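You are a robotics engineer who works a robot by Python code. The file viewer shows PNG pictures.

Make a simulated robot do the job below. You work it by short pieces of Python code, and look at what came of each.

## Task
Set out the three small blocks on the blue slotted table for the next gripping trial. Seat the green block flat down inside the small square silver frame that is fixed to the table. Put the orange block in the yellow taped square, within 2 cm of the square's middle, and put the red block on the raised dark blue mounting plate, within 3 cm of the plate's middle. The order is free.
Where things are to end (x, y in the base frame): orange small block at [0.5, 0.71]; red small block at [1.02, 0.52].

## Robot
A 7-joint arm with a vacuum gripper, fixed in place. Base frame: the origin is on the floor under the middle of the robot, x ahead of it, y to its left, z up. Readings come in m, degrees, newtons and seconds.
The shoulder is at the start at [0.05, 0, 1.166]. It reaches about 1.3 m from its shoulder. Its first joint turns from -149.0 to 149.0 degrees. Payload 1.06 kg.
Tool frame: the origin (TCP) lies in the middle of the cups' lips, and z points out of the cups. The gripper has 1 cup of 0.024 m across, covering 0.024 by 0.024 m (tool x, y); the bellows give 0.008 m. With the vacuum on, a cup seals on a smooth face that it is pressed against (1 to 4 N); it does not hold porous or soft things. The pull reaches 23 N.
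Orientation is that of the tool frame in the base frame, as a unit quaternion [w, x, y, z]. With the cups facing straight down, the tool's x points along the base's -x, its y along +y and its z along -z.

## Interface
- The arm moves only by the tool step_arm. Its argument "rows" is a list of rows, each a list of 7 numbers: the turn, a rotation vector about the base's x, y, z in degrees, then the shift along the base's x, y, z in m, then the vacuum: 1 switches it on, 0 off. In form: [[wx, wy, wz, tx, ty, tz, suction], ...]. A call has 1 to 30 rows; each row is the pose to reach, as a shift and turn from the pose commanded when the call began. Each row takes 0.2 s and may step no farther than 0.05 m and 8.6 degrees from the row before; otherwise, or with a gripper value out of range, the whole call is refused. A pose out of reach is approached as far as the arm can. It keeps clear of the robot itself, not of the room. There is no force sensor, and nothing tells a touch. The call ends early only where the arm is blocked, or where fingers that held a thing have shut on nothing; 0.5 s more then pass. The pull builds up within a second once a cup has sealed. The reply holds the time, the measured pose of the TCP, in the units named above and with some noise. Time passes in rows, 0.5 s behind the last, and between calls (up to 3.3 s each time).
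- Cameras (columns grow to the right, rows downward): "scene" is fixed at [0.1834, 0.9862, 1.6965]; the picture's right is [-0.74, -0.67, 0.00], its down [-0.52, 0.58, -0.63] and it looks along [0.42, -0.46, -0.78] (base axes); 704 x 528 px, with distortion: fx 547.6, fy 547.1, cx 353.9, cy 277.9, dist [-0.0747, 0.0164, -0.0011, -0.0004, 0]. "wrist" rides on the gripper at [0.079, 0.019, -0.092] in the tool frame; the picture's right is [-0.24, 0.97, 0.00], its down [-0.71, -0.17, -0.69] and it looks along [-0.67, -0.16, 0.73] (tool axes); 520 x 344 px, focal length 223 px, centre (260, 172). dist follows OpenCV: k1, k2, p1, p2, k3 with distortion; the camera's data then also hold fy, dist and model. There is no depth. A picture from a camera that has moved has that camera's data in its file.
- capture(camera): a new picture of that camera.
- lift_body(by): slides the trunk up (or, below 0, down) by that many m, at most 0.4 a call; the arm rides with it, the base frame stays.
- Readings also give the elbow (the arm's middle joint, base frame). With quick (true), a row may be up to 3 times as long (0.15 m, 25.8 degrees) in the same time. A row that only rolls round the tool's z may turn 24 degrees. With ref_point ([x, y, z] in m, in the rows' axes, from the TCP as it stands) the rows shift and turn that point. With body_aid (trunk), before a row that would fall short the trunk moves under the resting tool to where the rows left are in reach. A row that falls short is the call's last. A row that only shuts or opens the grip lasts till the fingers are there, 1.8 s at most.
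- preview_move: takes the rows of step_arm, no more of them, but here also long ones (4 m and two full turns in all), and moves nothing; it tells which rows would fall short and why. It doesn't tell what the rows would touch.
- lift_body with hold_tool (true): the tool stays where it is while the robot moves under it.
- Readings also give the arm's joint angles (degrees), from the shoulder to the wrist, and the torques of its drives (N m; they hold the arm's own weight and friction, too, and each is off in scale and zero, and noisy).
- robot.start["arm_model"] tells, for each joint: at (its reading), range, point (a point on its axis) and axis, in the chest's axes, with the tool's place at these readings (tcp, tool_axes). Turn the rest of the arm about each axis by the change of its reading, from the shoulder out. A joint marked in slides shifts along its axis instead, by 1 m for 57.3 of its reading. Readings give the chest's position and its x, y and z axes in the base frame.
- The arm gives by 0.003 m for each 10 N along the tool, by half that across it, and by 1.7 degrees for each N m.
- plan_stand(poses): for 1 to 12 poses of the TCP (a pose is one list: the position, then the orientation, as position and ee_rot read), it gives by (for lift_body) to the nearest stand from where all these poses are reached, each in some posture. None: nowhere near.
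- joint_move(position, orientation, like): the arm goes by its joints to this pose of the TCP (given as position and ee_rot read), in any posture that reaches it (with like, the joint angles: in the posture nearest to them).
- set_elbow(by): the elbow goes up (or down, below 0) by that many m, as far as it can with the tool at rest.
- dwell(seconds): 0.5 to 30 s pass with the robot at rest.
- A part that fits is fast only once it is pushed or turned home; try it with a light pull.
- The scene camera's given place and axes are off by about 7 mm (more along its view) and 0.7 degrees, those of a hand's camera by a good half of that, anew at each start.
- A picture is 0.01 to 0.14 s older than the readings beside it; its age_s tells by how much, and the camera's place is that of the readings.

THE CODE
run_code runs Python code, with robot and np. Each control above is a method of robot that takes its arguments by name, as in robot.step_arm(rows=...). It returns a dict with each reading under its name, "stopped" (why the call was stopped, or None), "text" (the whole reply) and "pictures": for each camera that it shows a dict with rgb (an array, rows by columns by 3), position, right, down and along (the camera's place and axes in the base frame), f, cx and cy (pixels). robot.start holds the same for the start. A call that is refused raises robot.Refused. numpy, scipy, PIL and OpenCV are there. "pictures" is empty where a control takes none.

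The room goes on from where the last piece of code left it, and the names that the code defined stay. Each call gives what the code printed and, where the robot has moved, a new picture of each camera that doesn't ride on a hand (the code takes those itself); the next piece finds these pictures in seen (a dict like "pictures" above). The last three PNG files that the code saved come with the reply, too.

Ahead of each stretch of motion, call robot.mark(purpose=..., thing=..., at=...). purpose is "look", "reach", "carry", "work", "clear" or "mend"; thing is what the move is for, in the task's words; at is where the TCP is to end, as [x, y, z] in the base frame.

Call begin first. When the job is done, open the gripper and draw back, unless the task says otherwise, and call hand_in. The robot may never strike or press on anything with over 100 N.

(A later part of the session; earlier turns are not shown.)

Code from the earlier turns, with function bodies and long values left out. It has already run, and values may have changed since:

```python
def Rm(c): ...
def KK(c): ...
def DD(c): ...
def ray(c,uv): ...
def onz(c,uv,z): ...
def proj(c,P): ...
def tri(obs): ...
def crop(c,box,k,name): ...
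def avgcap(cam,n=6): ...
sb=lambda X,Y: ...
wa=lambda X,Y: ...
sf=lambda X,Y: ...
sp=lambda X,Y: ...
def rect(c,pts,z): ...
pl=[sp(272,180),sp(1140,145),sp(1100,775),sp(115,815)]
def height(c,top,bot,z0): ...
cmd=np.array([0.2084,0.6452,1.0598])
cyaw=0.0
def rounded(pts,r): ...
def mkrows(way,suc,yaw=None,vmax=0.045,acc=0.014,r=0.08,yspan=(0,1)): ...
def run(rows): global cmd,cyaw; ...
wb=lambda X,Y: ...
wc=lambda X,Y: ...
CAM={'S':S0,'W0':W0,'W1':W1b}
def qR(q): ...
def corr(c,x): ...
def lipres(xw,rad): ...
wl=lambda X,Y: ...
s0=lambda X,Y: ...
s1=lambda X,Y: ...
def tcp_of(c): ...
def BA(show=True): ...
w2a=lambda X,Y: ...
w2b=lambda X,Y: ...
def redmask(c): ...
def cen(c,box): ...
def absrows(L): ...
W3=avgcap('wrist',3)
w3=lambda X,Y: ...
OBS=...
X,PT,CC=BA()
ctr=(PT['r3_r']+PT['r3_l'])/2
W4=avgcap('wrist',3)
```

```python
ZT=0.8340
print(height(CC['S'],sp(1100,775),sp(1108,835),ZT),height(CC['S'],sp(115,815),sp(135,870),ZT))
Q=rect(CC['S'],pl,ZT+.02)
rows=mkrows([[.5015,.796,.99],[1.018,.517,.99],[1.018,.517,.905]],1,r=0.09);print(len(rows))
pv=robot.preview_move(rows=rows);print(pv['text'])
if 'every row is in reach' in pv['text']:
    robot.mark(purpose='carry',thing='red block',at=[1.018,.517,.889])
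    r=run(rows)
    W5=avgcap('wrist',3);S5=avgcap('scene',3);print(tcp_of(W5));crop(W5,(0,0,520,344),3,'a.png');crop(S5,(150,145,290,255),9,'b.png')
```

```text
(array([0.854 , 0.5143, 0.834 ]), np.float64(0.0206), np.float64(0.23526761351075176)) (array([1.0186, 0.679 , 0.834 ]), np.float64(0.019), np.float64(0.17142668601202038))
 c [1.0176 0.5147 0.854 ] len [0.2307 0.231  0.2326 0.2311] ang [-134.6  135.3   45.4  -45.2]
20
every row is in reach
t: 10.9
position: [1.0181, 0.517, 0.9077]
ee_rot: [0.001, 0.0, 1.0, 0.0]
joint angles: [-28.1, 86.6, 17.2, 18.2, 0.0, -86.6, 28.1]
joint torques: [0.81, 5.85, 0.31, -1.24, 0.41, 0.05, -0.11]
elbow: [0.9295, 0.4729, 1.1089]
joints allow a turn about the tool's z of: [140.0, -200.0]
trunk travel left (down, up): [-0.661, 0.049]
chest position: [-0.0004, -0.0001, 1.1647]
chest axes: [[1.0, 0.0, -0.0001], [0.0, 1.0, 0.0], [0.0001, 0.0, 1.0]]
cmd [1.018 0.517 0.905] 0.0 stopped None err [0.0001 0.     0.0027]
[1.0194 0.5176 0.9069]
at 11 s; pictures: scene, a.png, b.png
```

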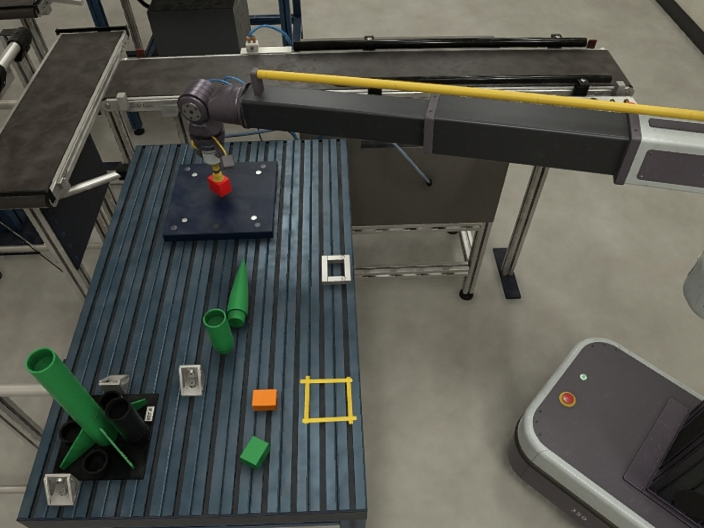

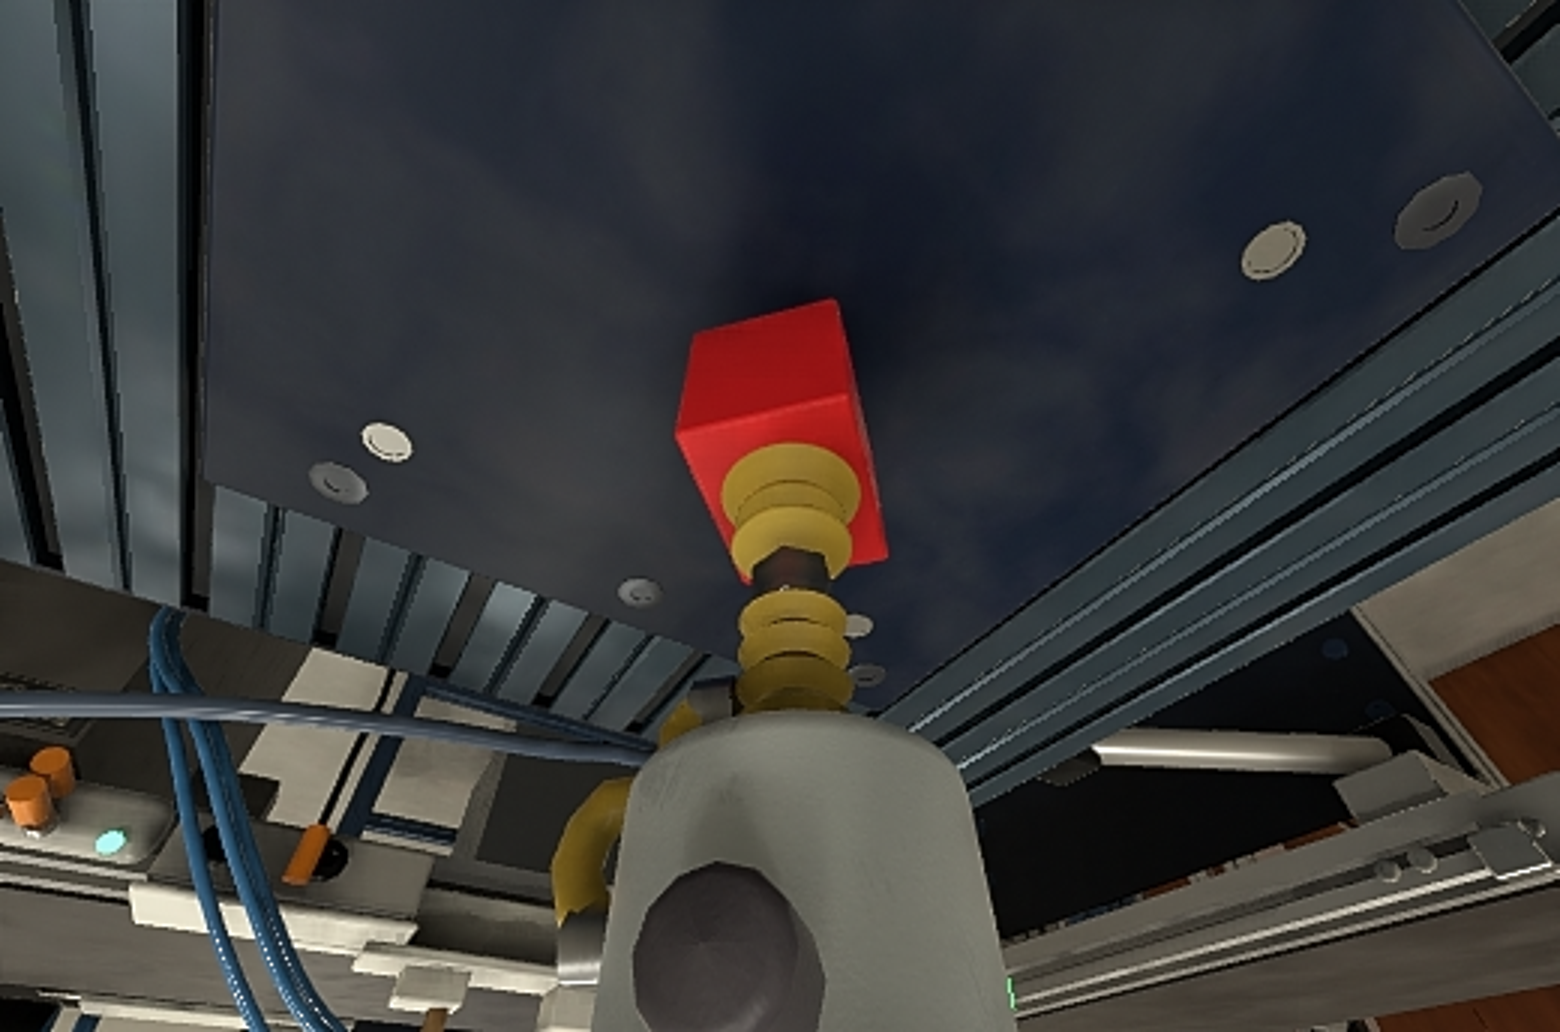

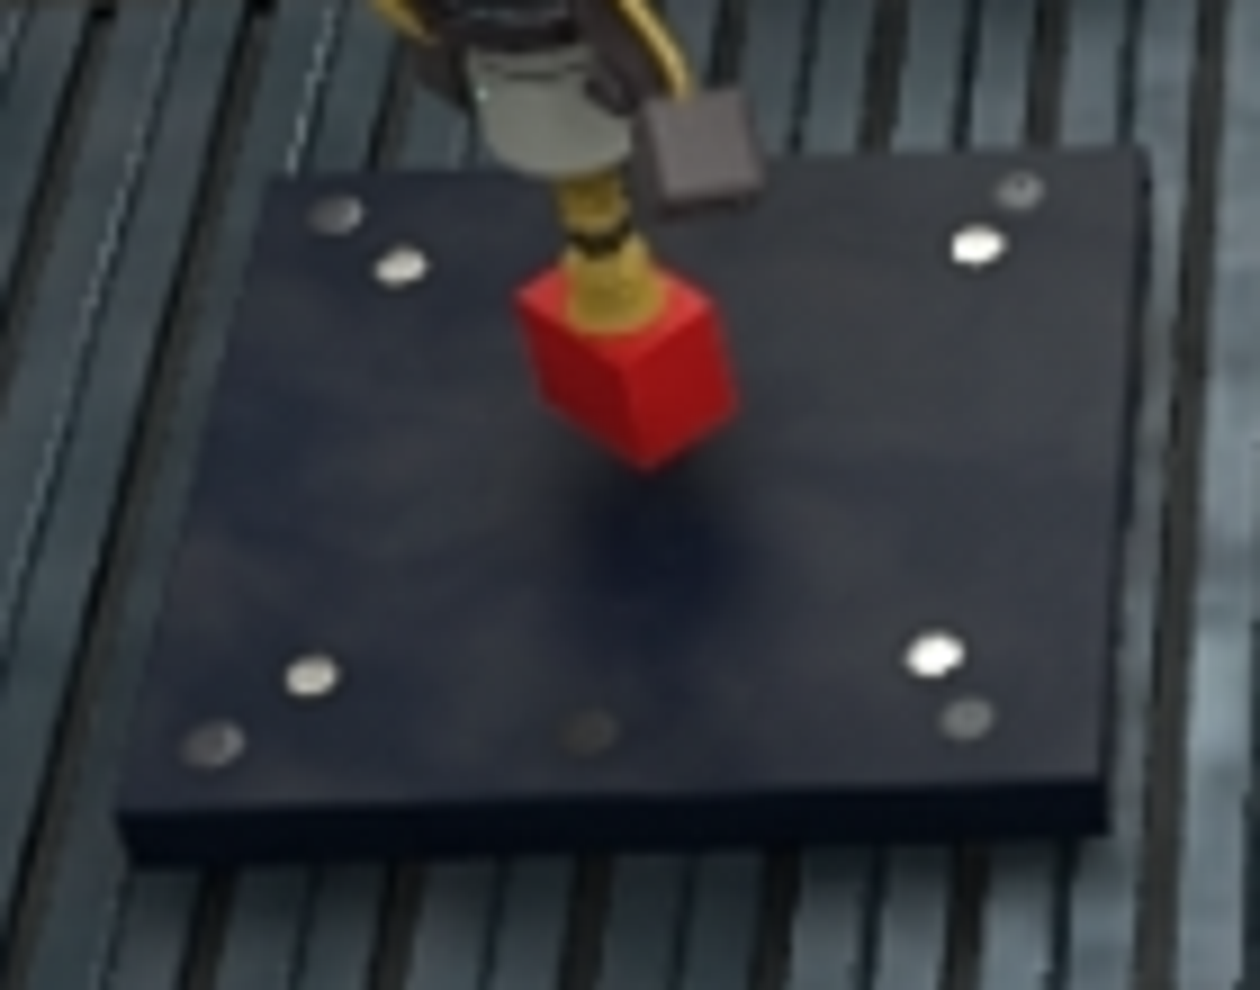

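```python
w5=lambda X,Y:(X/3,Y/3)
CAM['W5']=W5
OBS+=[('W5','pl_a',w5(387,441.5)),('S','pl_a',sp(977,245)),('W5','pl_b',w5(339,482)),('S','pl_b',sp(1019,190)),('W5','pl_c',w5(640,592)),('S','pl_c',sp(679,202)),
('W5','pl_d',w5(1273,251)),('S','pl_d',sp(312,676)),('W5','pl_e',w5(1438,212)),('S','pl_e',sp(213,744)),('W5','pl_f',w5(866,675)),('S','pl_f',sp(337,214)),
('W5','r4_n',w5(848,393)),('S','r4_n',sp(624,371)),('W5','r4_r',w5(676,432)),('S','r4_r',sp(716,299)),('W5','r4_l',w5(888,559)),('S','r4_l',sp(513,297)),
('W5','r4b_n',w5(835,298)),('S','r4b_n',sp(648,474)),('W5','r4b_r',w5(693,334)),('S','r4b_r',sp(740,405))]
X,PT,CC=BA()
print(CC['W5']['tcp']);Q=rect(CC['S'],pl,PT['pl_a'][2])
```

```text
cost 59.87086778726395 n 177
scene [0.0002 0.0025 0.0002] [-0.1123 -0.3456 -0.224 ]
wrist [-0.003  -0.0004  0.0042] [-0.0968  0.1752 -0.036 ] sd [0.0003 0.0003 0.0013] lip 0.012696302273058884
W0 [-0.0002  0.0004  0.    ] [ 0.0082 -0.0023  0.0659]
W1 [ 0.0003 -0.0006  0.0003] [ 0.038  -0.0125 -0.0219]
W2 [-0.0001  0.0003 -0.0003] [-0.0647  0.0339 -0.0244]
W3 [ 0.0004 -0.0001  0.    ] [-0.0057 -0.0002 -0.0175]
W5 [-0.0002 -0.     -0.0001] [ 0.0141 -0.0023 -0.    ]
fi 8 [0.6902 0.4921 0.8461] sd [0.0013 0.0011 0.0017]
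gr 4 [0.5181 0.8571 0.8585] sd [0.0009 0.0005 0.0012]
or 4 [0.5778 0.7834 0.8536] sd [0.001  0.0005 0.0012]
pl 6 [1.0562 0.5065 0.856 ] sd [0.0012 0.0009 0.0012]
r2 4 [0.4643 0.7915 0.8695] sd [0.0008 0.0006 0.0011]
r2b 1 [0.4446 0.806  0.8351] sd [0.001  0.0005 0.0016]
r3 3 [0.4954 0.8014 0.8689] sd [0.0009 0.0004 0.0012]
r4 3 [1.015  0.5215 0.905 ] sd [0.0014 0.0006 0.0015]
r4b 2 [1.0015 0.516  0.8715] sd [0.0012 0.0007 0.0017]
red 4 [0.4065 0.7831 0.8684] sd [0.0007 0.0006 0.001 ]
tape 4 [0.5031 0.707  0.8341] sd [0.0008 0.0005 0.0012]
[1.0192 0.5173 0.9069]
 c [1.0179 0.5177 0.8561] len [0.2306 0.2311 0.2323 0.2312] ang [-134.5  135.5   45.6  -44.9]
at 11 s; pictures: none, as the robot has not moved
```

```python
r=run(absrows([(1.0175,.517,.899,1),(1.017,.517,.893,1),(1.017,.517,.8895,1),(1.017,.517,.888,1)]))
W6=avgcap('wrist',3);S6=avgcap('scene',3);print(tcp_of(W6));crop(W6,(0,0,520,344),3,'a.png');crop(S6,(150,145,290,255),9,'b.png')
```

```text
t: 11.9
position: [1.0171, 0.518, 0.8919]
ee_rot: [0.001, 0.0, 1.0, 0.0]
joint angles: [-28.1, 85.8, 17.3, 18.2, 0.0, -85.7, 28.1]
joint torques: [1.25, -0.07, -0.72, -2.61, 0.27, -0.18, -0.09]
elbow: [0.9289, 0.4725, 1.0922]
joints allow a turn about the tool's z of: [140.0, -200.0]
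trunk travel left (down, up): [-0.661, 0.049]
chest position: [-0.0008, -0.0002, 1.1648]
chest axes: [[1.0, 0.0, 0.0003], [0.0, 1.0, 0.0], [-0.0003, 0.0, 1.0]]
cmd [1.017 0.517 0.888] 0.0 stopped None err [0.0001 0.001  0.0039]
[1.018  0.5171 0.892 ]
at 12 s; pictures: scene, a.png, b.png
```

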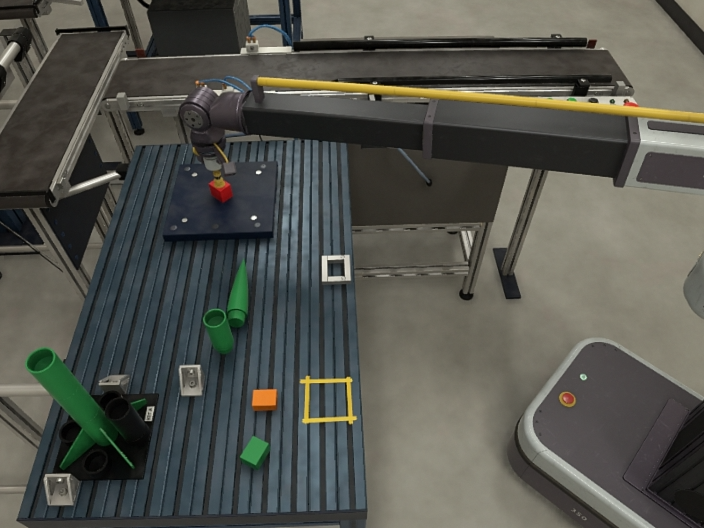

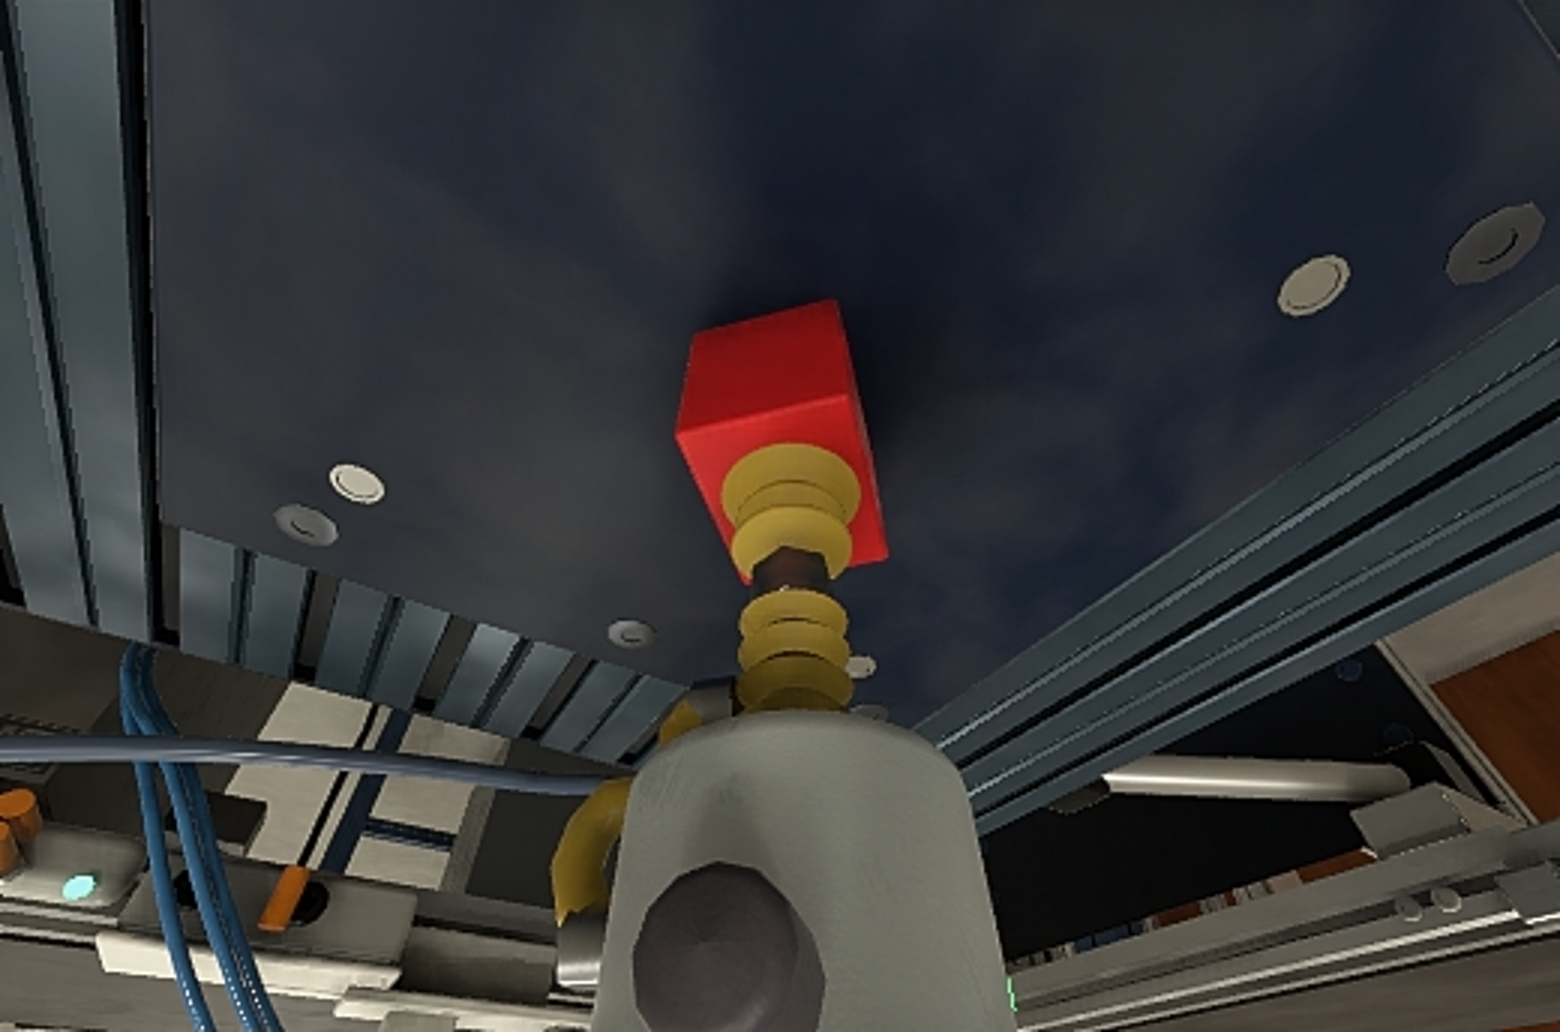

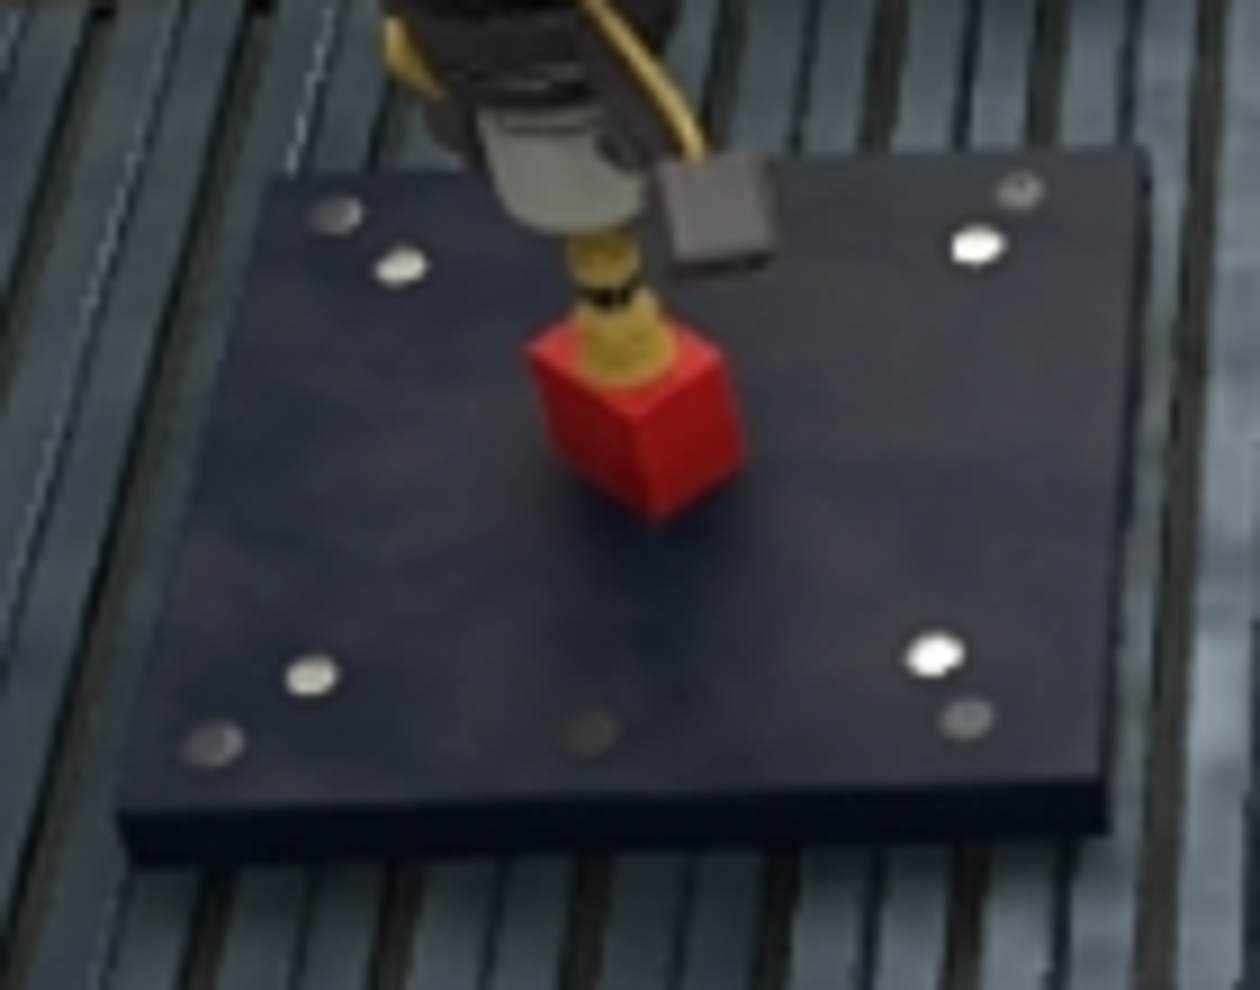

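```python
robot.mark(purpose='clear',thing='red block',at=[1.017,.517,.925])
r=run(absrows([(1.017,.517,.8885,0),(1.017,.517,.889,0),(1.017,.517,.891,0),(1.017,.517,.897,0),(1.017,.517,.91,0),(1.016,.5175,.925,0)]))
W7=avgcap('wrist',2);crop(W7,(130,0,400,220),4,'b.png')
a=cen(W6,(170,0,420,250));b=cen(W7,(170,0,420,250));print(a,b)
if b[2]<a[2]-12:
    robot.mark(purpose='reach',thing='orange block',at=[.5778,.7834,.853])
    rows=mkrows([[.985,.532,.978],[.5775,.783,.978],[.5775,.783,.872]],0,r=0.09);print(len(rows))
    r=run(rows)
    W8=avgcap('wrist',3);S8=avgcap('scene',3);print(tcp_of(W8));crop(W8,(0,0,520,344),3,'a.png')
```

```text
t: 14.1
position: [1.0147, 0.5162, 0.9249]
ee_rot: [0.001, 0.0, 1.0, 0.0]
joint angles: [-28.2, 87.6, 17.2, 18.1, 0.0, -87.5, 28.2]
joint torques: [1.32, 30.27, 0.02, -2.17, 0.32, 0.0, -0.06]
elbow: [0.9251, 0.4701, 1.1224]
joints allow a turn about the tool's z of: [140.0, -200.0]
trunk travel left (down, up): [-0.661, 0.049]
chest position: [-0.0003, -0.0, 1.1647]
chest axes: [[1.0, 0.0, -0.0002], [0.0, 1.0, -0.0002], [0.0002, 0.0002, 1.0]]
cmd [1.016  0.5175 0.925 ] 0.0 stopped None err [-0.0013 -0.0013 -0.0001]
(2932, np.float64(258.11221009549797), np.float64(134.02660300136426)) (2971, np.float64(261.1167956916863), np.float64(117.30764052507573))
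17
t: 17.9
position: [0.5744, 0.7831, 0.8731]
ee_rot: [0.001, 0.0, 1.0, 0.0]
joint angles: [-56.2, 84.0, 13.0, 13.8, 0.0, -83.9, 56.2]
joint torques: [1.28, 25.73, -2.58, -2.59, 0.3, 0.07, -0.15]
elbow: [0.5209, 0.7011, 1.078]
joints allow a turn about the tool's z of: [110.0, -220.0]
trunk travel left (down, up): [-0.661, 0.049]
chest position: [-0.0005, 0.0001, 1.1647]
chest axes: [[1.0, 0.0, 0.0], [0.0, 1.0, -0.0002], [0.0, 0.0002, 1.0]]
cmd [0.5775 0.783  0.872 ] 0.0 stopped None err [-0.0031  0.0001  0.0011]
[0.5756 0.7846 0.8721]
at 18 s; pictures: scene, b.png, a.png
```

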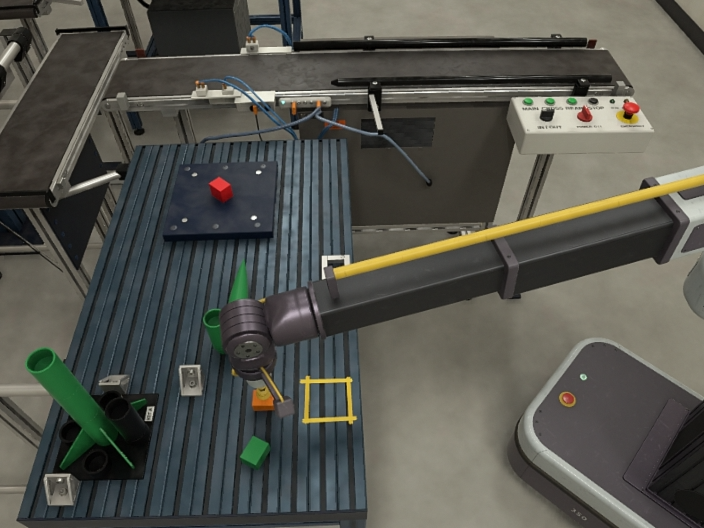

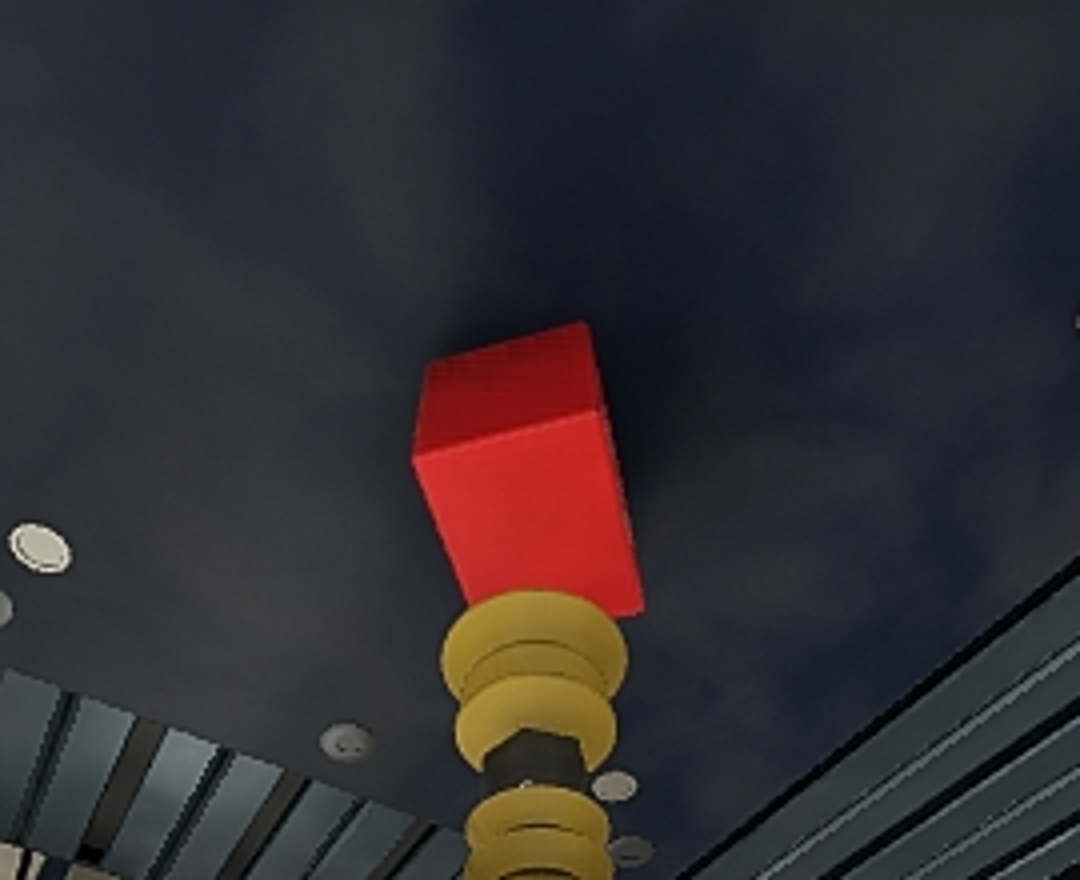

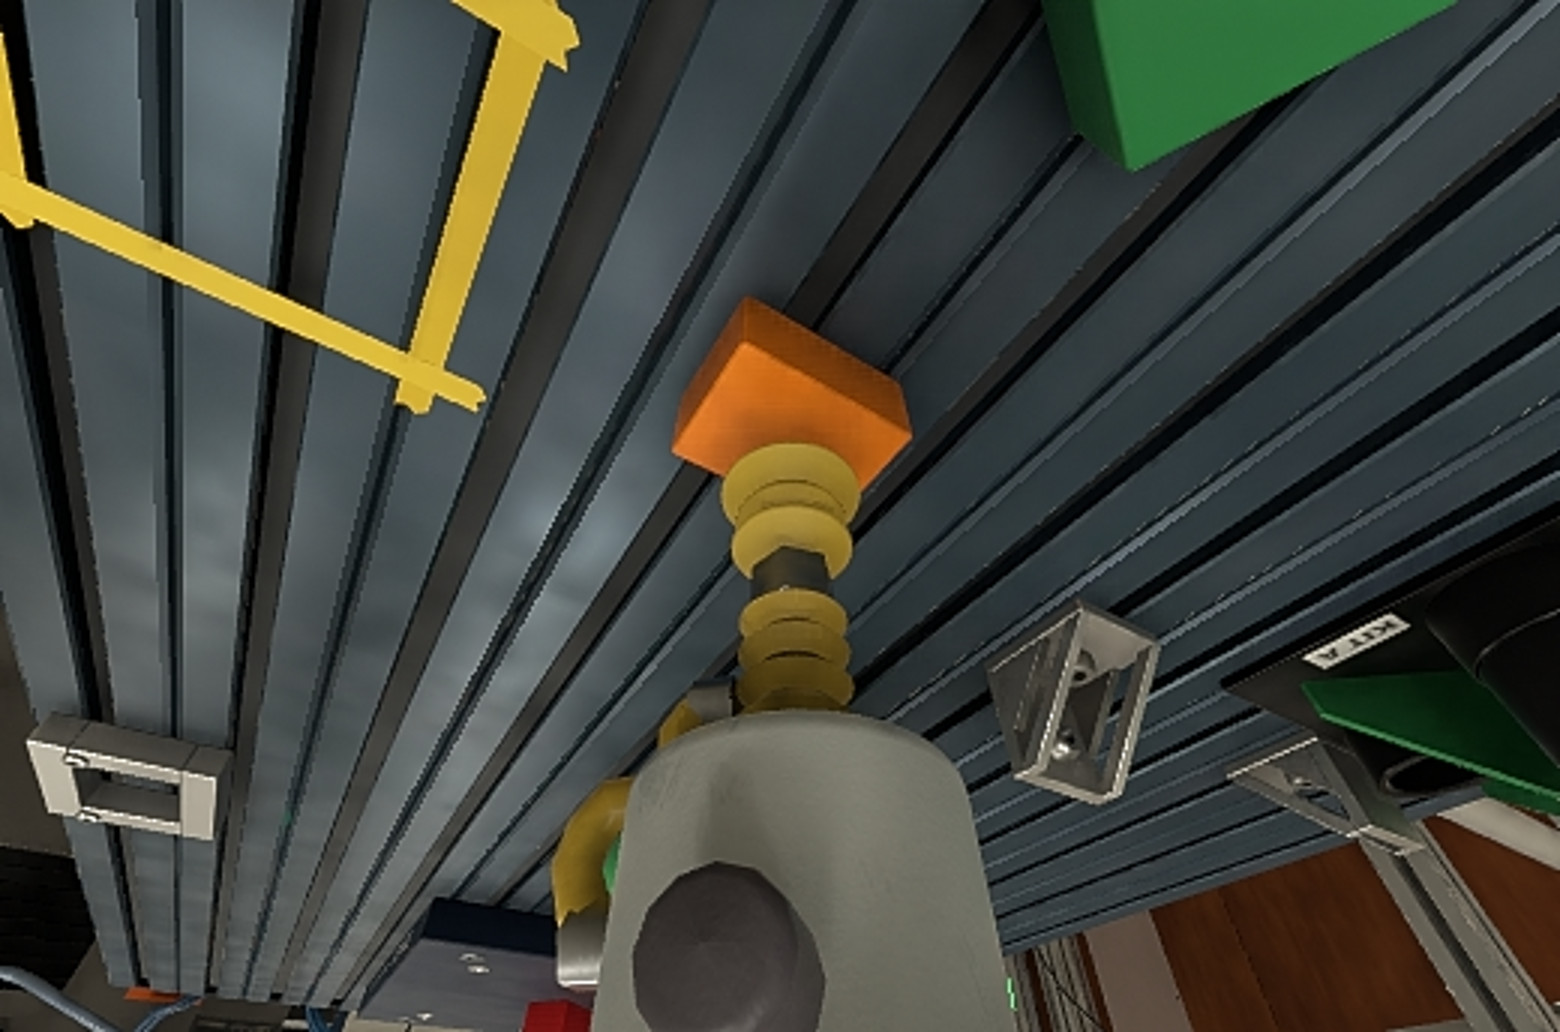

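```python
CAM['W8']=W8
OBS+=[('W8','or_nr',w5(744,340)),('W8','or_fr',w5(670,452)),('W8','or_nl',w5(913,437)),('W8','gr_far',w5(1132,172)),('W8','tape_fl',w5(424,374)),
('W8','fo_nr',w5(25,739)),('W8','fo_nl',w5(218,777)),('W8','fo_fl',w5(213,840)),('W8','fo_fr',w5(48,812))]
X,PT,CC=BA()
c=CC['W8'];z=PT['or_nr'][2]
ctr=(onz(c,w5(670,452),z)+onz(c,w5(913,437),z))/2;print(ctr,c['tcp'],ctr-c['tcp'])
crop(W8,(0,230,85,290),14,'a.png')
```

```text
cost 65.7482856510966 n 195
scene [ 0.0007  0.0018 -0.0001] [-0.1607 -0.3825 -0.1892]
wrist [-0.0032 -0.0003  0.0042] [-0.0482  0.2344  0.049 ] sd [0.0003 0.0003 0.0012] lip 0.012701987404551238
W0 [-0.0003  0.0003  0.    ] [ 0.0172 -0.0133  0.0683]
W1 [ 0.0004 -0.0006  0.0003] [ 0.0397 -0.0005 -0.0257]
W2 [ 0.      0.0003 -0.0002] [-0.0624  0.0603 -0.031 ]
W3 [ 0.0006 -0.0001  0.0001] [-0.0016  0.0177 -0.0071]
W5 [-0.0001 -0.     -0.    ] [ 0.0083  0.0035 -0.0063]
W8 [-0.0006  0.0001 -0.0001] [-0.0068 -0.0456  0.0104]
fi 8 [0.6909 0.4918 0.8451] sd [0.0011 0.001  0.0015]
gr 4 [0.5181 0.8574 0.8586] sd [0.0008 0.0005 0.0011]
or 4 [0.5782 0.7836 0.8532] sd [0.0009 0.0004 0.0011]
pl 6 [1.0562 0.5069 0.8561] sd [0.0012 0.0008 0.0011]
r2 4 [0.4644 0.7918 0.8694] sd [0.0008 0.0005 0.0011]
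r2b 1 [0.4447 0.8064 0.835 ] sd [0.001  0.0005 0.0016]
r3 3 [0.4955 0.8017 0.8688] sd [0.0009 0.0004 0.0011]
r4 3 [1.0153 0.5216 0.9048] sd [0.0013 0.0006 0.0015]
r4b 2 [1.0016 0.5162 0.8714] sd [0.0012 0.0006 0.0017]
red 4 [0.4065 0.7833 0.8683] sd [0.0007 0.0005 0.001 ]
tape 4 [0.5032 0.7072 0.8336] sd [0.0008 0.0005 0.0011]
[0.5781 0.7835 0.8532] [0.5754 0.7839 0.8723] [ 0.0027 -0.0004 -0.019 ]
at 18 s; pictures: a.png
```

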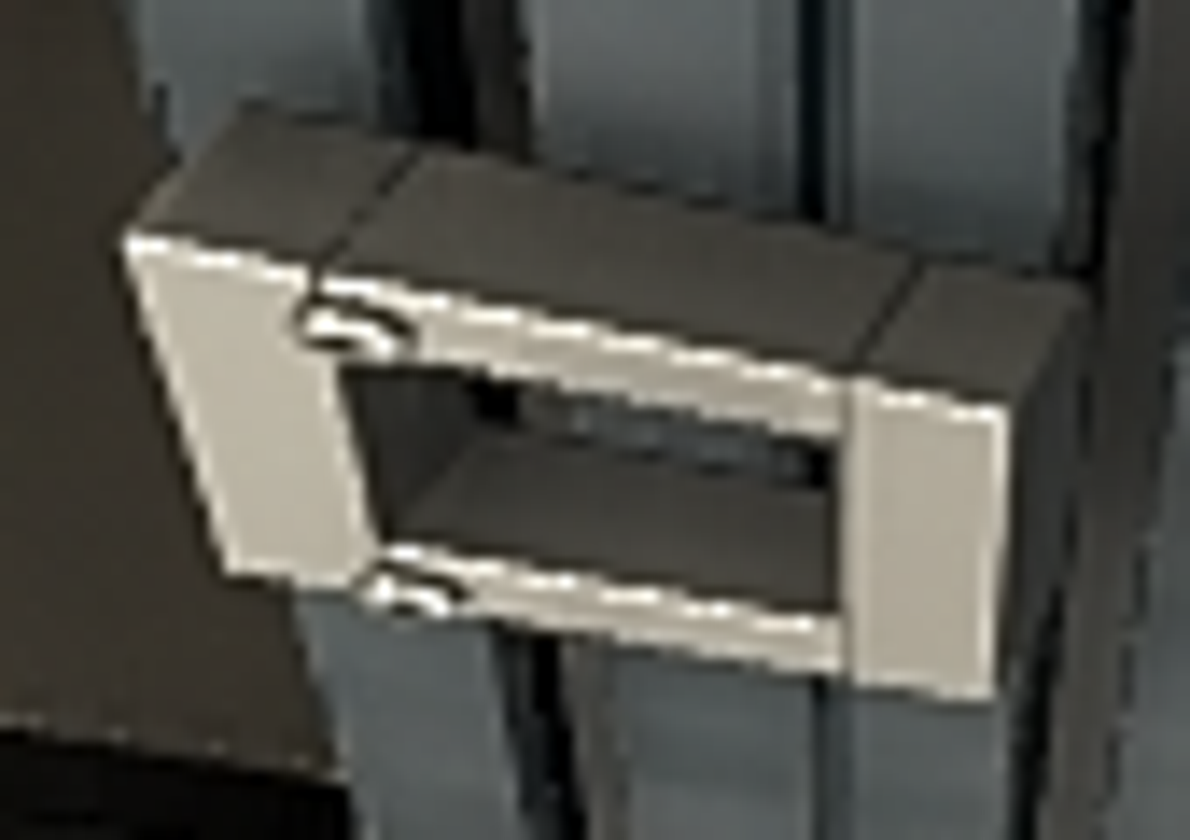

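```python
r=run(absrows([(.579,.7828,.865,0),(.5798,.7826,.857,1),(.5798,.7826,.8525,1),(.5798,.7826,.8505,1)]))
W9=avgcap('wrist',3);print(tcp_of(W9));crop(W9,(170,60,420,250),5,'a.png')
```

```text
t: 18.9
position: [0.5796, 0.7837, 0.855]
ee_rot: [0.001, 0.0, 1.0, 0.001]
joint angles: [-56.0, 82.8, 13.2, 13.9, 0.0, -82.8, 55.9]
joint torques: [2.66, -1.96, 2.67, 2.39, 0.22, 0.37, -0.22]
elbow: [0.5225, 0.7021, 1.0612]
joints allow a turn about the tool's z of: [110.0, -220.0]
trunk travel left (down, up): [-0.661, 0.049]
chest position: [-0.0005, -0.0002, 1.1661]
chest axes: [[1.0, 0.0001, 0.0005], [-0.0001, 1.0, 0.0005], [-0.0005, -0.0005, 1.0]]
cmd [0.5798 0.7826 0.8505] 0.0 stopped None err [-0.0002  0.0011  0.0045]
[0.5793 0.7828 0.8543]
at 19 s; pictures: scene, a.png
```

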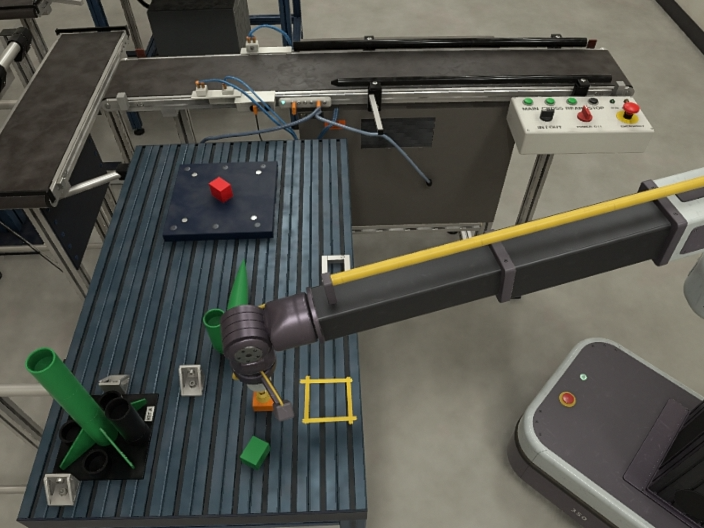

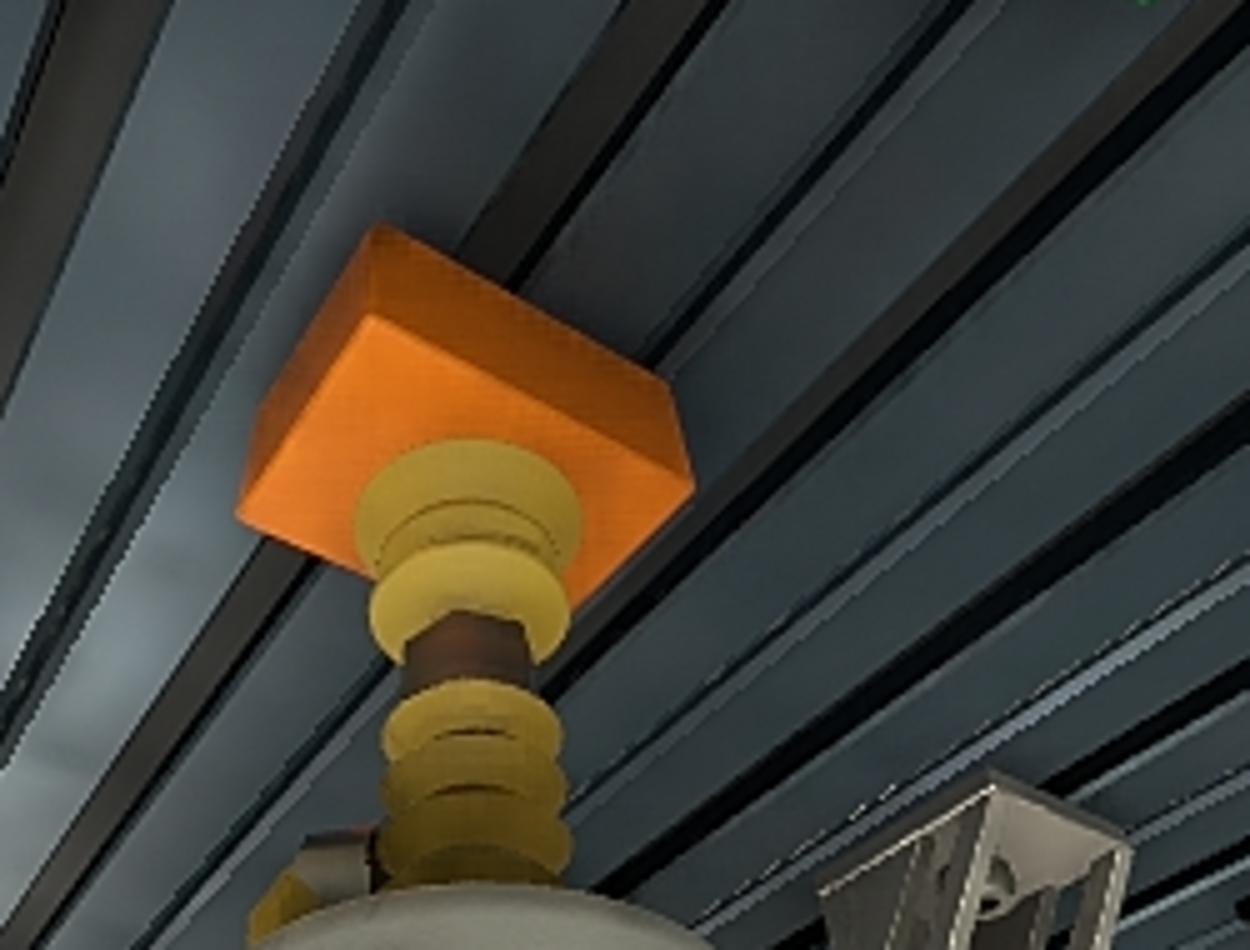

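```python
robot.mark(purpose='carry',thing='orange block',at=[.504,.707,.854])
rows=mkrows([[.5798,.7826,.895],[.5045,.707,.895],[.5045,.707,.860]],1,r=0.035,acc=0.009)
rows+=absrows([(.5045,.707,.856,1),(.5045,.707,.8538,1)]);print(len(rows))
r=run(rows)
W10=avgcap('wrist',3);S10=avgcap('scene',3);print(tcp_of(W10));crop(W10,(0,0,520,344),3,'a.png');crop(S10,(220,360,380,500),8,'b.png')
```

```text
11
t: 21.6
position: [0.5029, 0.7072, 0.8558]
ee_rot: [0.001, 0.0, 1.0, 0.0]
joint angles: [-57.4, 82.0, 10.2, 10.9, -0.1, -81.9, 57.4]
joint torques: [1.54, 3.7, -1.2, -0.76, 0.27, 0.05, -0.05]
elbow: [0.4515, 0.6238, 1.0628]
joints allow a turn about the tool's z of: [110.0, -230.0]
trunk travel left (down, up): [-0.661, 0.049]
chest position: [-0.0012, -0.0005, 1.1653]
chest axes: [[1.0, 0.0, 0.0], [0.0, 1.0, -0.0001], [0.0, 0.0001, 1.0]]
cmd [0.5045 0.707  0.8538] 0.0 stopped None err [-0.0016  0.0002  0.002 ]
[0.5052 0.7068 0.8535]
at 22 s; pictures: scene, a.png, b.png
```

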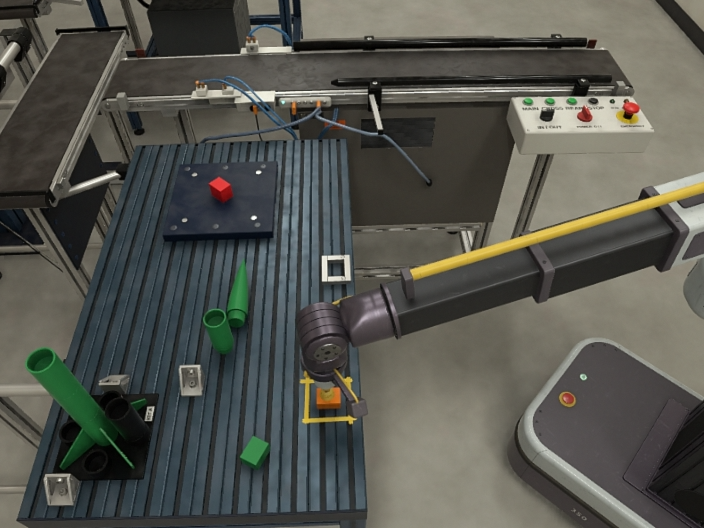

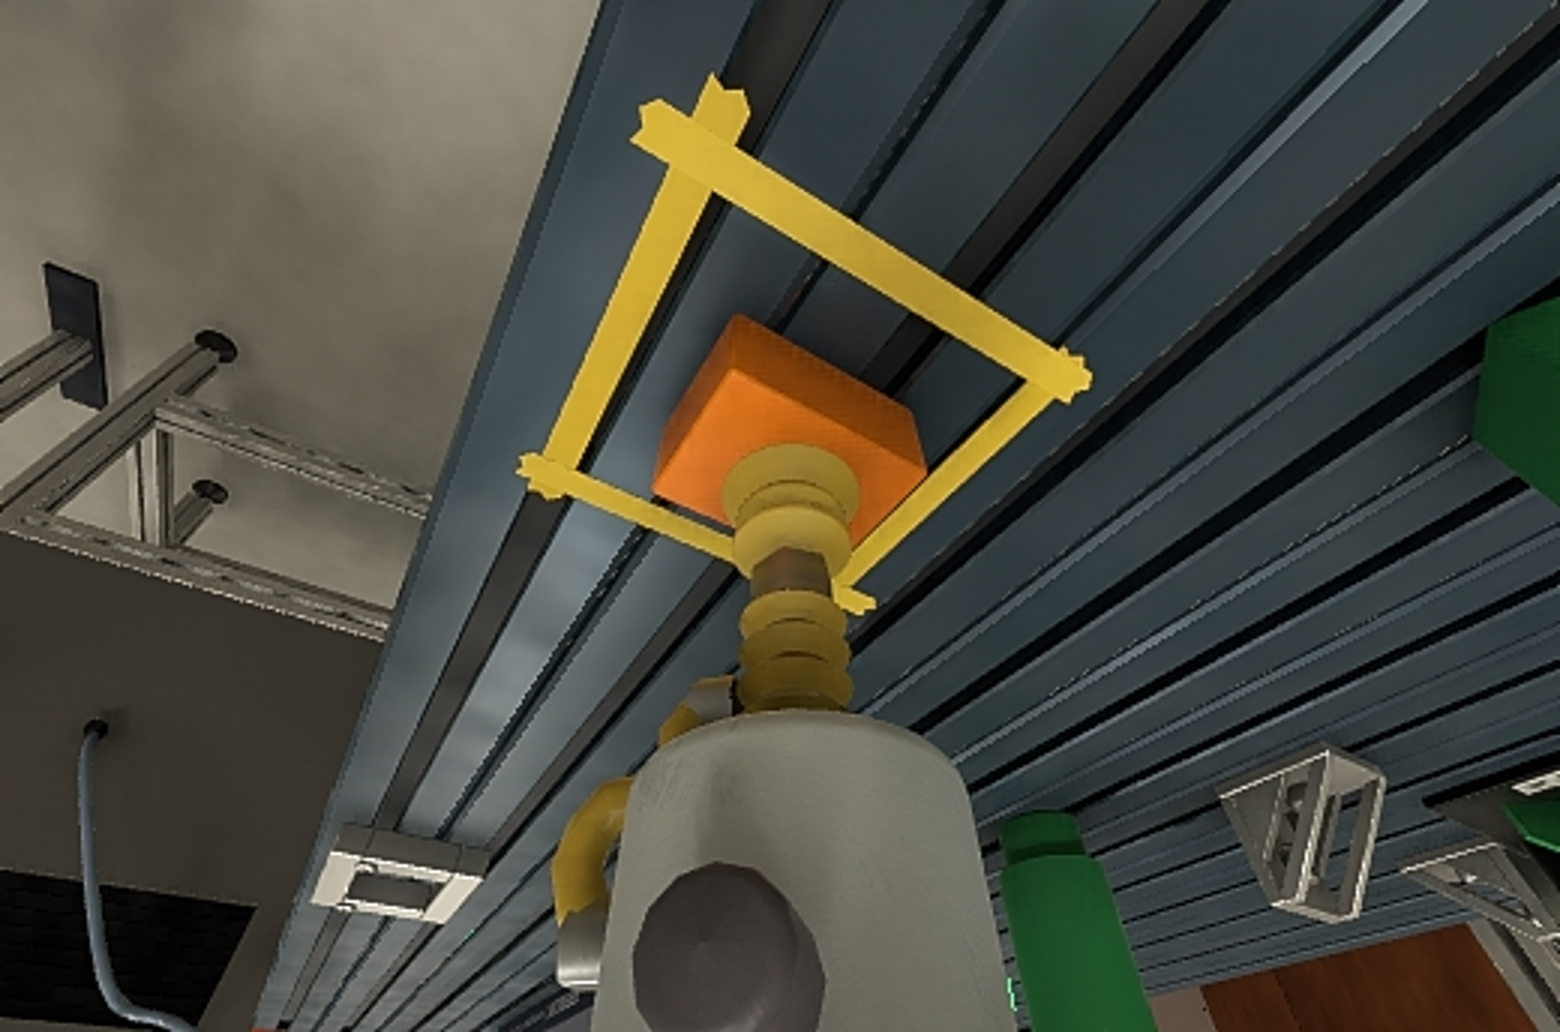

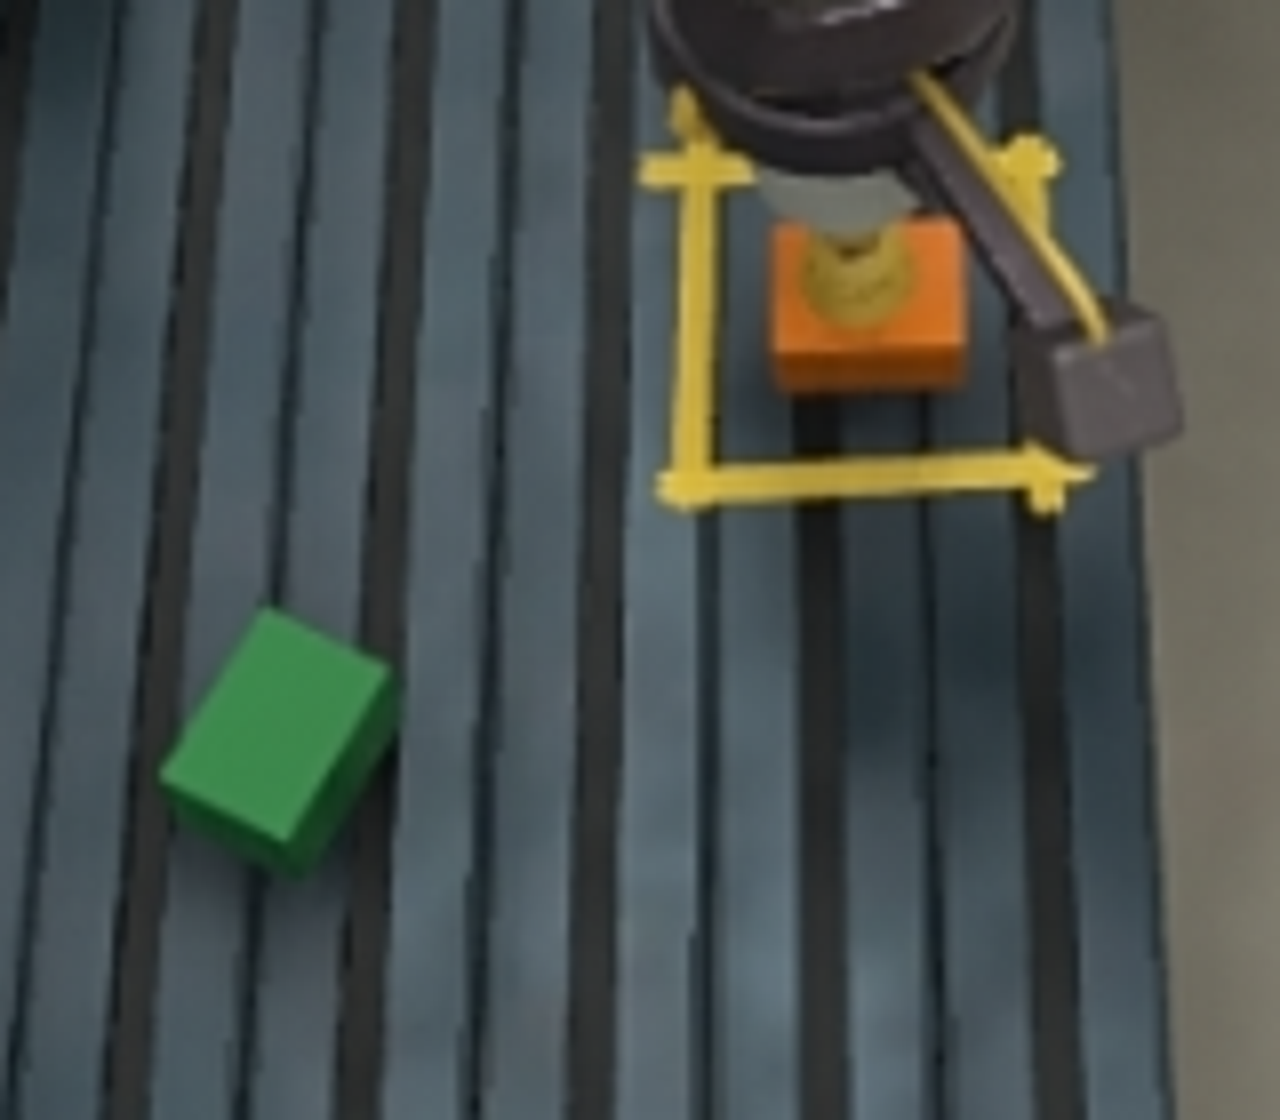

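```python
robot.mark(purpose='clear',thing='orange block',at=[.5045,.707,.86])
r=run(absrows([(.5045,.707,.8542,0),(.5045,.707,.855,0),(.5045,.707,.856,0),(.5045,.707,.860,0)]))
robot.mark(purpose='reach',thing='green block',at=[.518,.857,.858])
rows=mkrows([[.5045,.707,.908],[.518,.857,.908],[.518,.857,.878]],0,r=0.04,acc=0.012);print(len(rows))
r=run(rows)
W11=avgcap('wrist',4);S11=avgcap('scene',3);print(tcp_of(W11));crop(W11,(0,0,520,344),3,'a.png');crop(W11,(200,80,330,190),10,'b.png')
```

```text
t: 23.3
position: [0.5054, 0.7076, 0.8613]
ee_rot: [0.001, 0.0, 1.0, 0.0]
joint angles: [-57.3, 82.4, 10.2, 10.9, -0.1, -82.4, 57.3]
joint torques: [1.16, 22.98, -3.83, -4.34, 0.25, 0.03, -0.06]
elbow: [0.4528, 0.6237, 1.0677]
joints allow a turn about the tool's z of: [110.0, -230.0]
trunk travel left (down, up): [-0.661, 0.049]
chest position: [-0.0012, -0.0004, 1.1653]
chest axes: [[1.0, 0.0, 0.0], [0.0, 1.0, -0.0002], [0.0, 0.0002, 1.0]]
cmd [0.5045 0.707  0.86  ] 0.0 stopped None err [0.0009 0.0006 0.0013]
9
t: 25.6
position: [0.5174, 0.8551, 0.8797]
ee_rot: [0.001, 0.0, 1.0, 0.0]
joint angles: [-61.3, 84.5, 14.0, 14.6, -0.1, -84.5, 61.3]
joint torques: [2.02, 27.85, -2.08, -3.44, 0.27, 0.01, 0.0]
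elbow: [0.4702, 0.7689, 1.0812]
joints allow a turn about the tool's z of: [110.0, -230.0]
trunk travel left (down, up): [-0.661, 0.049]
chest position: [-0.0012, -0.0004, 1.1653]
chest axes: [[1.0, 0.0, 0.0], [0.0, 1.0, -0.0002], [0.0, 0.0002, 1.0]]
cmd [0.518 0.857 0.878] 0.0 stopped None err [-0.0006 -0.0019  0.0017]
[0.5185 0.8548 0.8784]
at 26 s; pictures: scene, a.png, b.png
```

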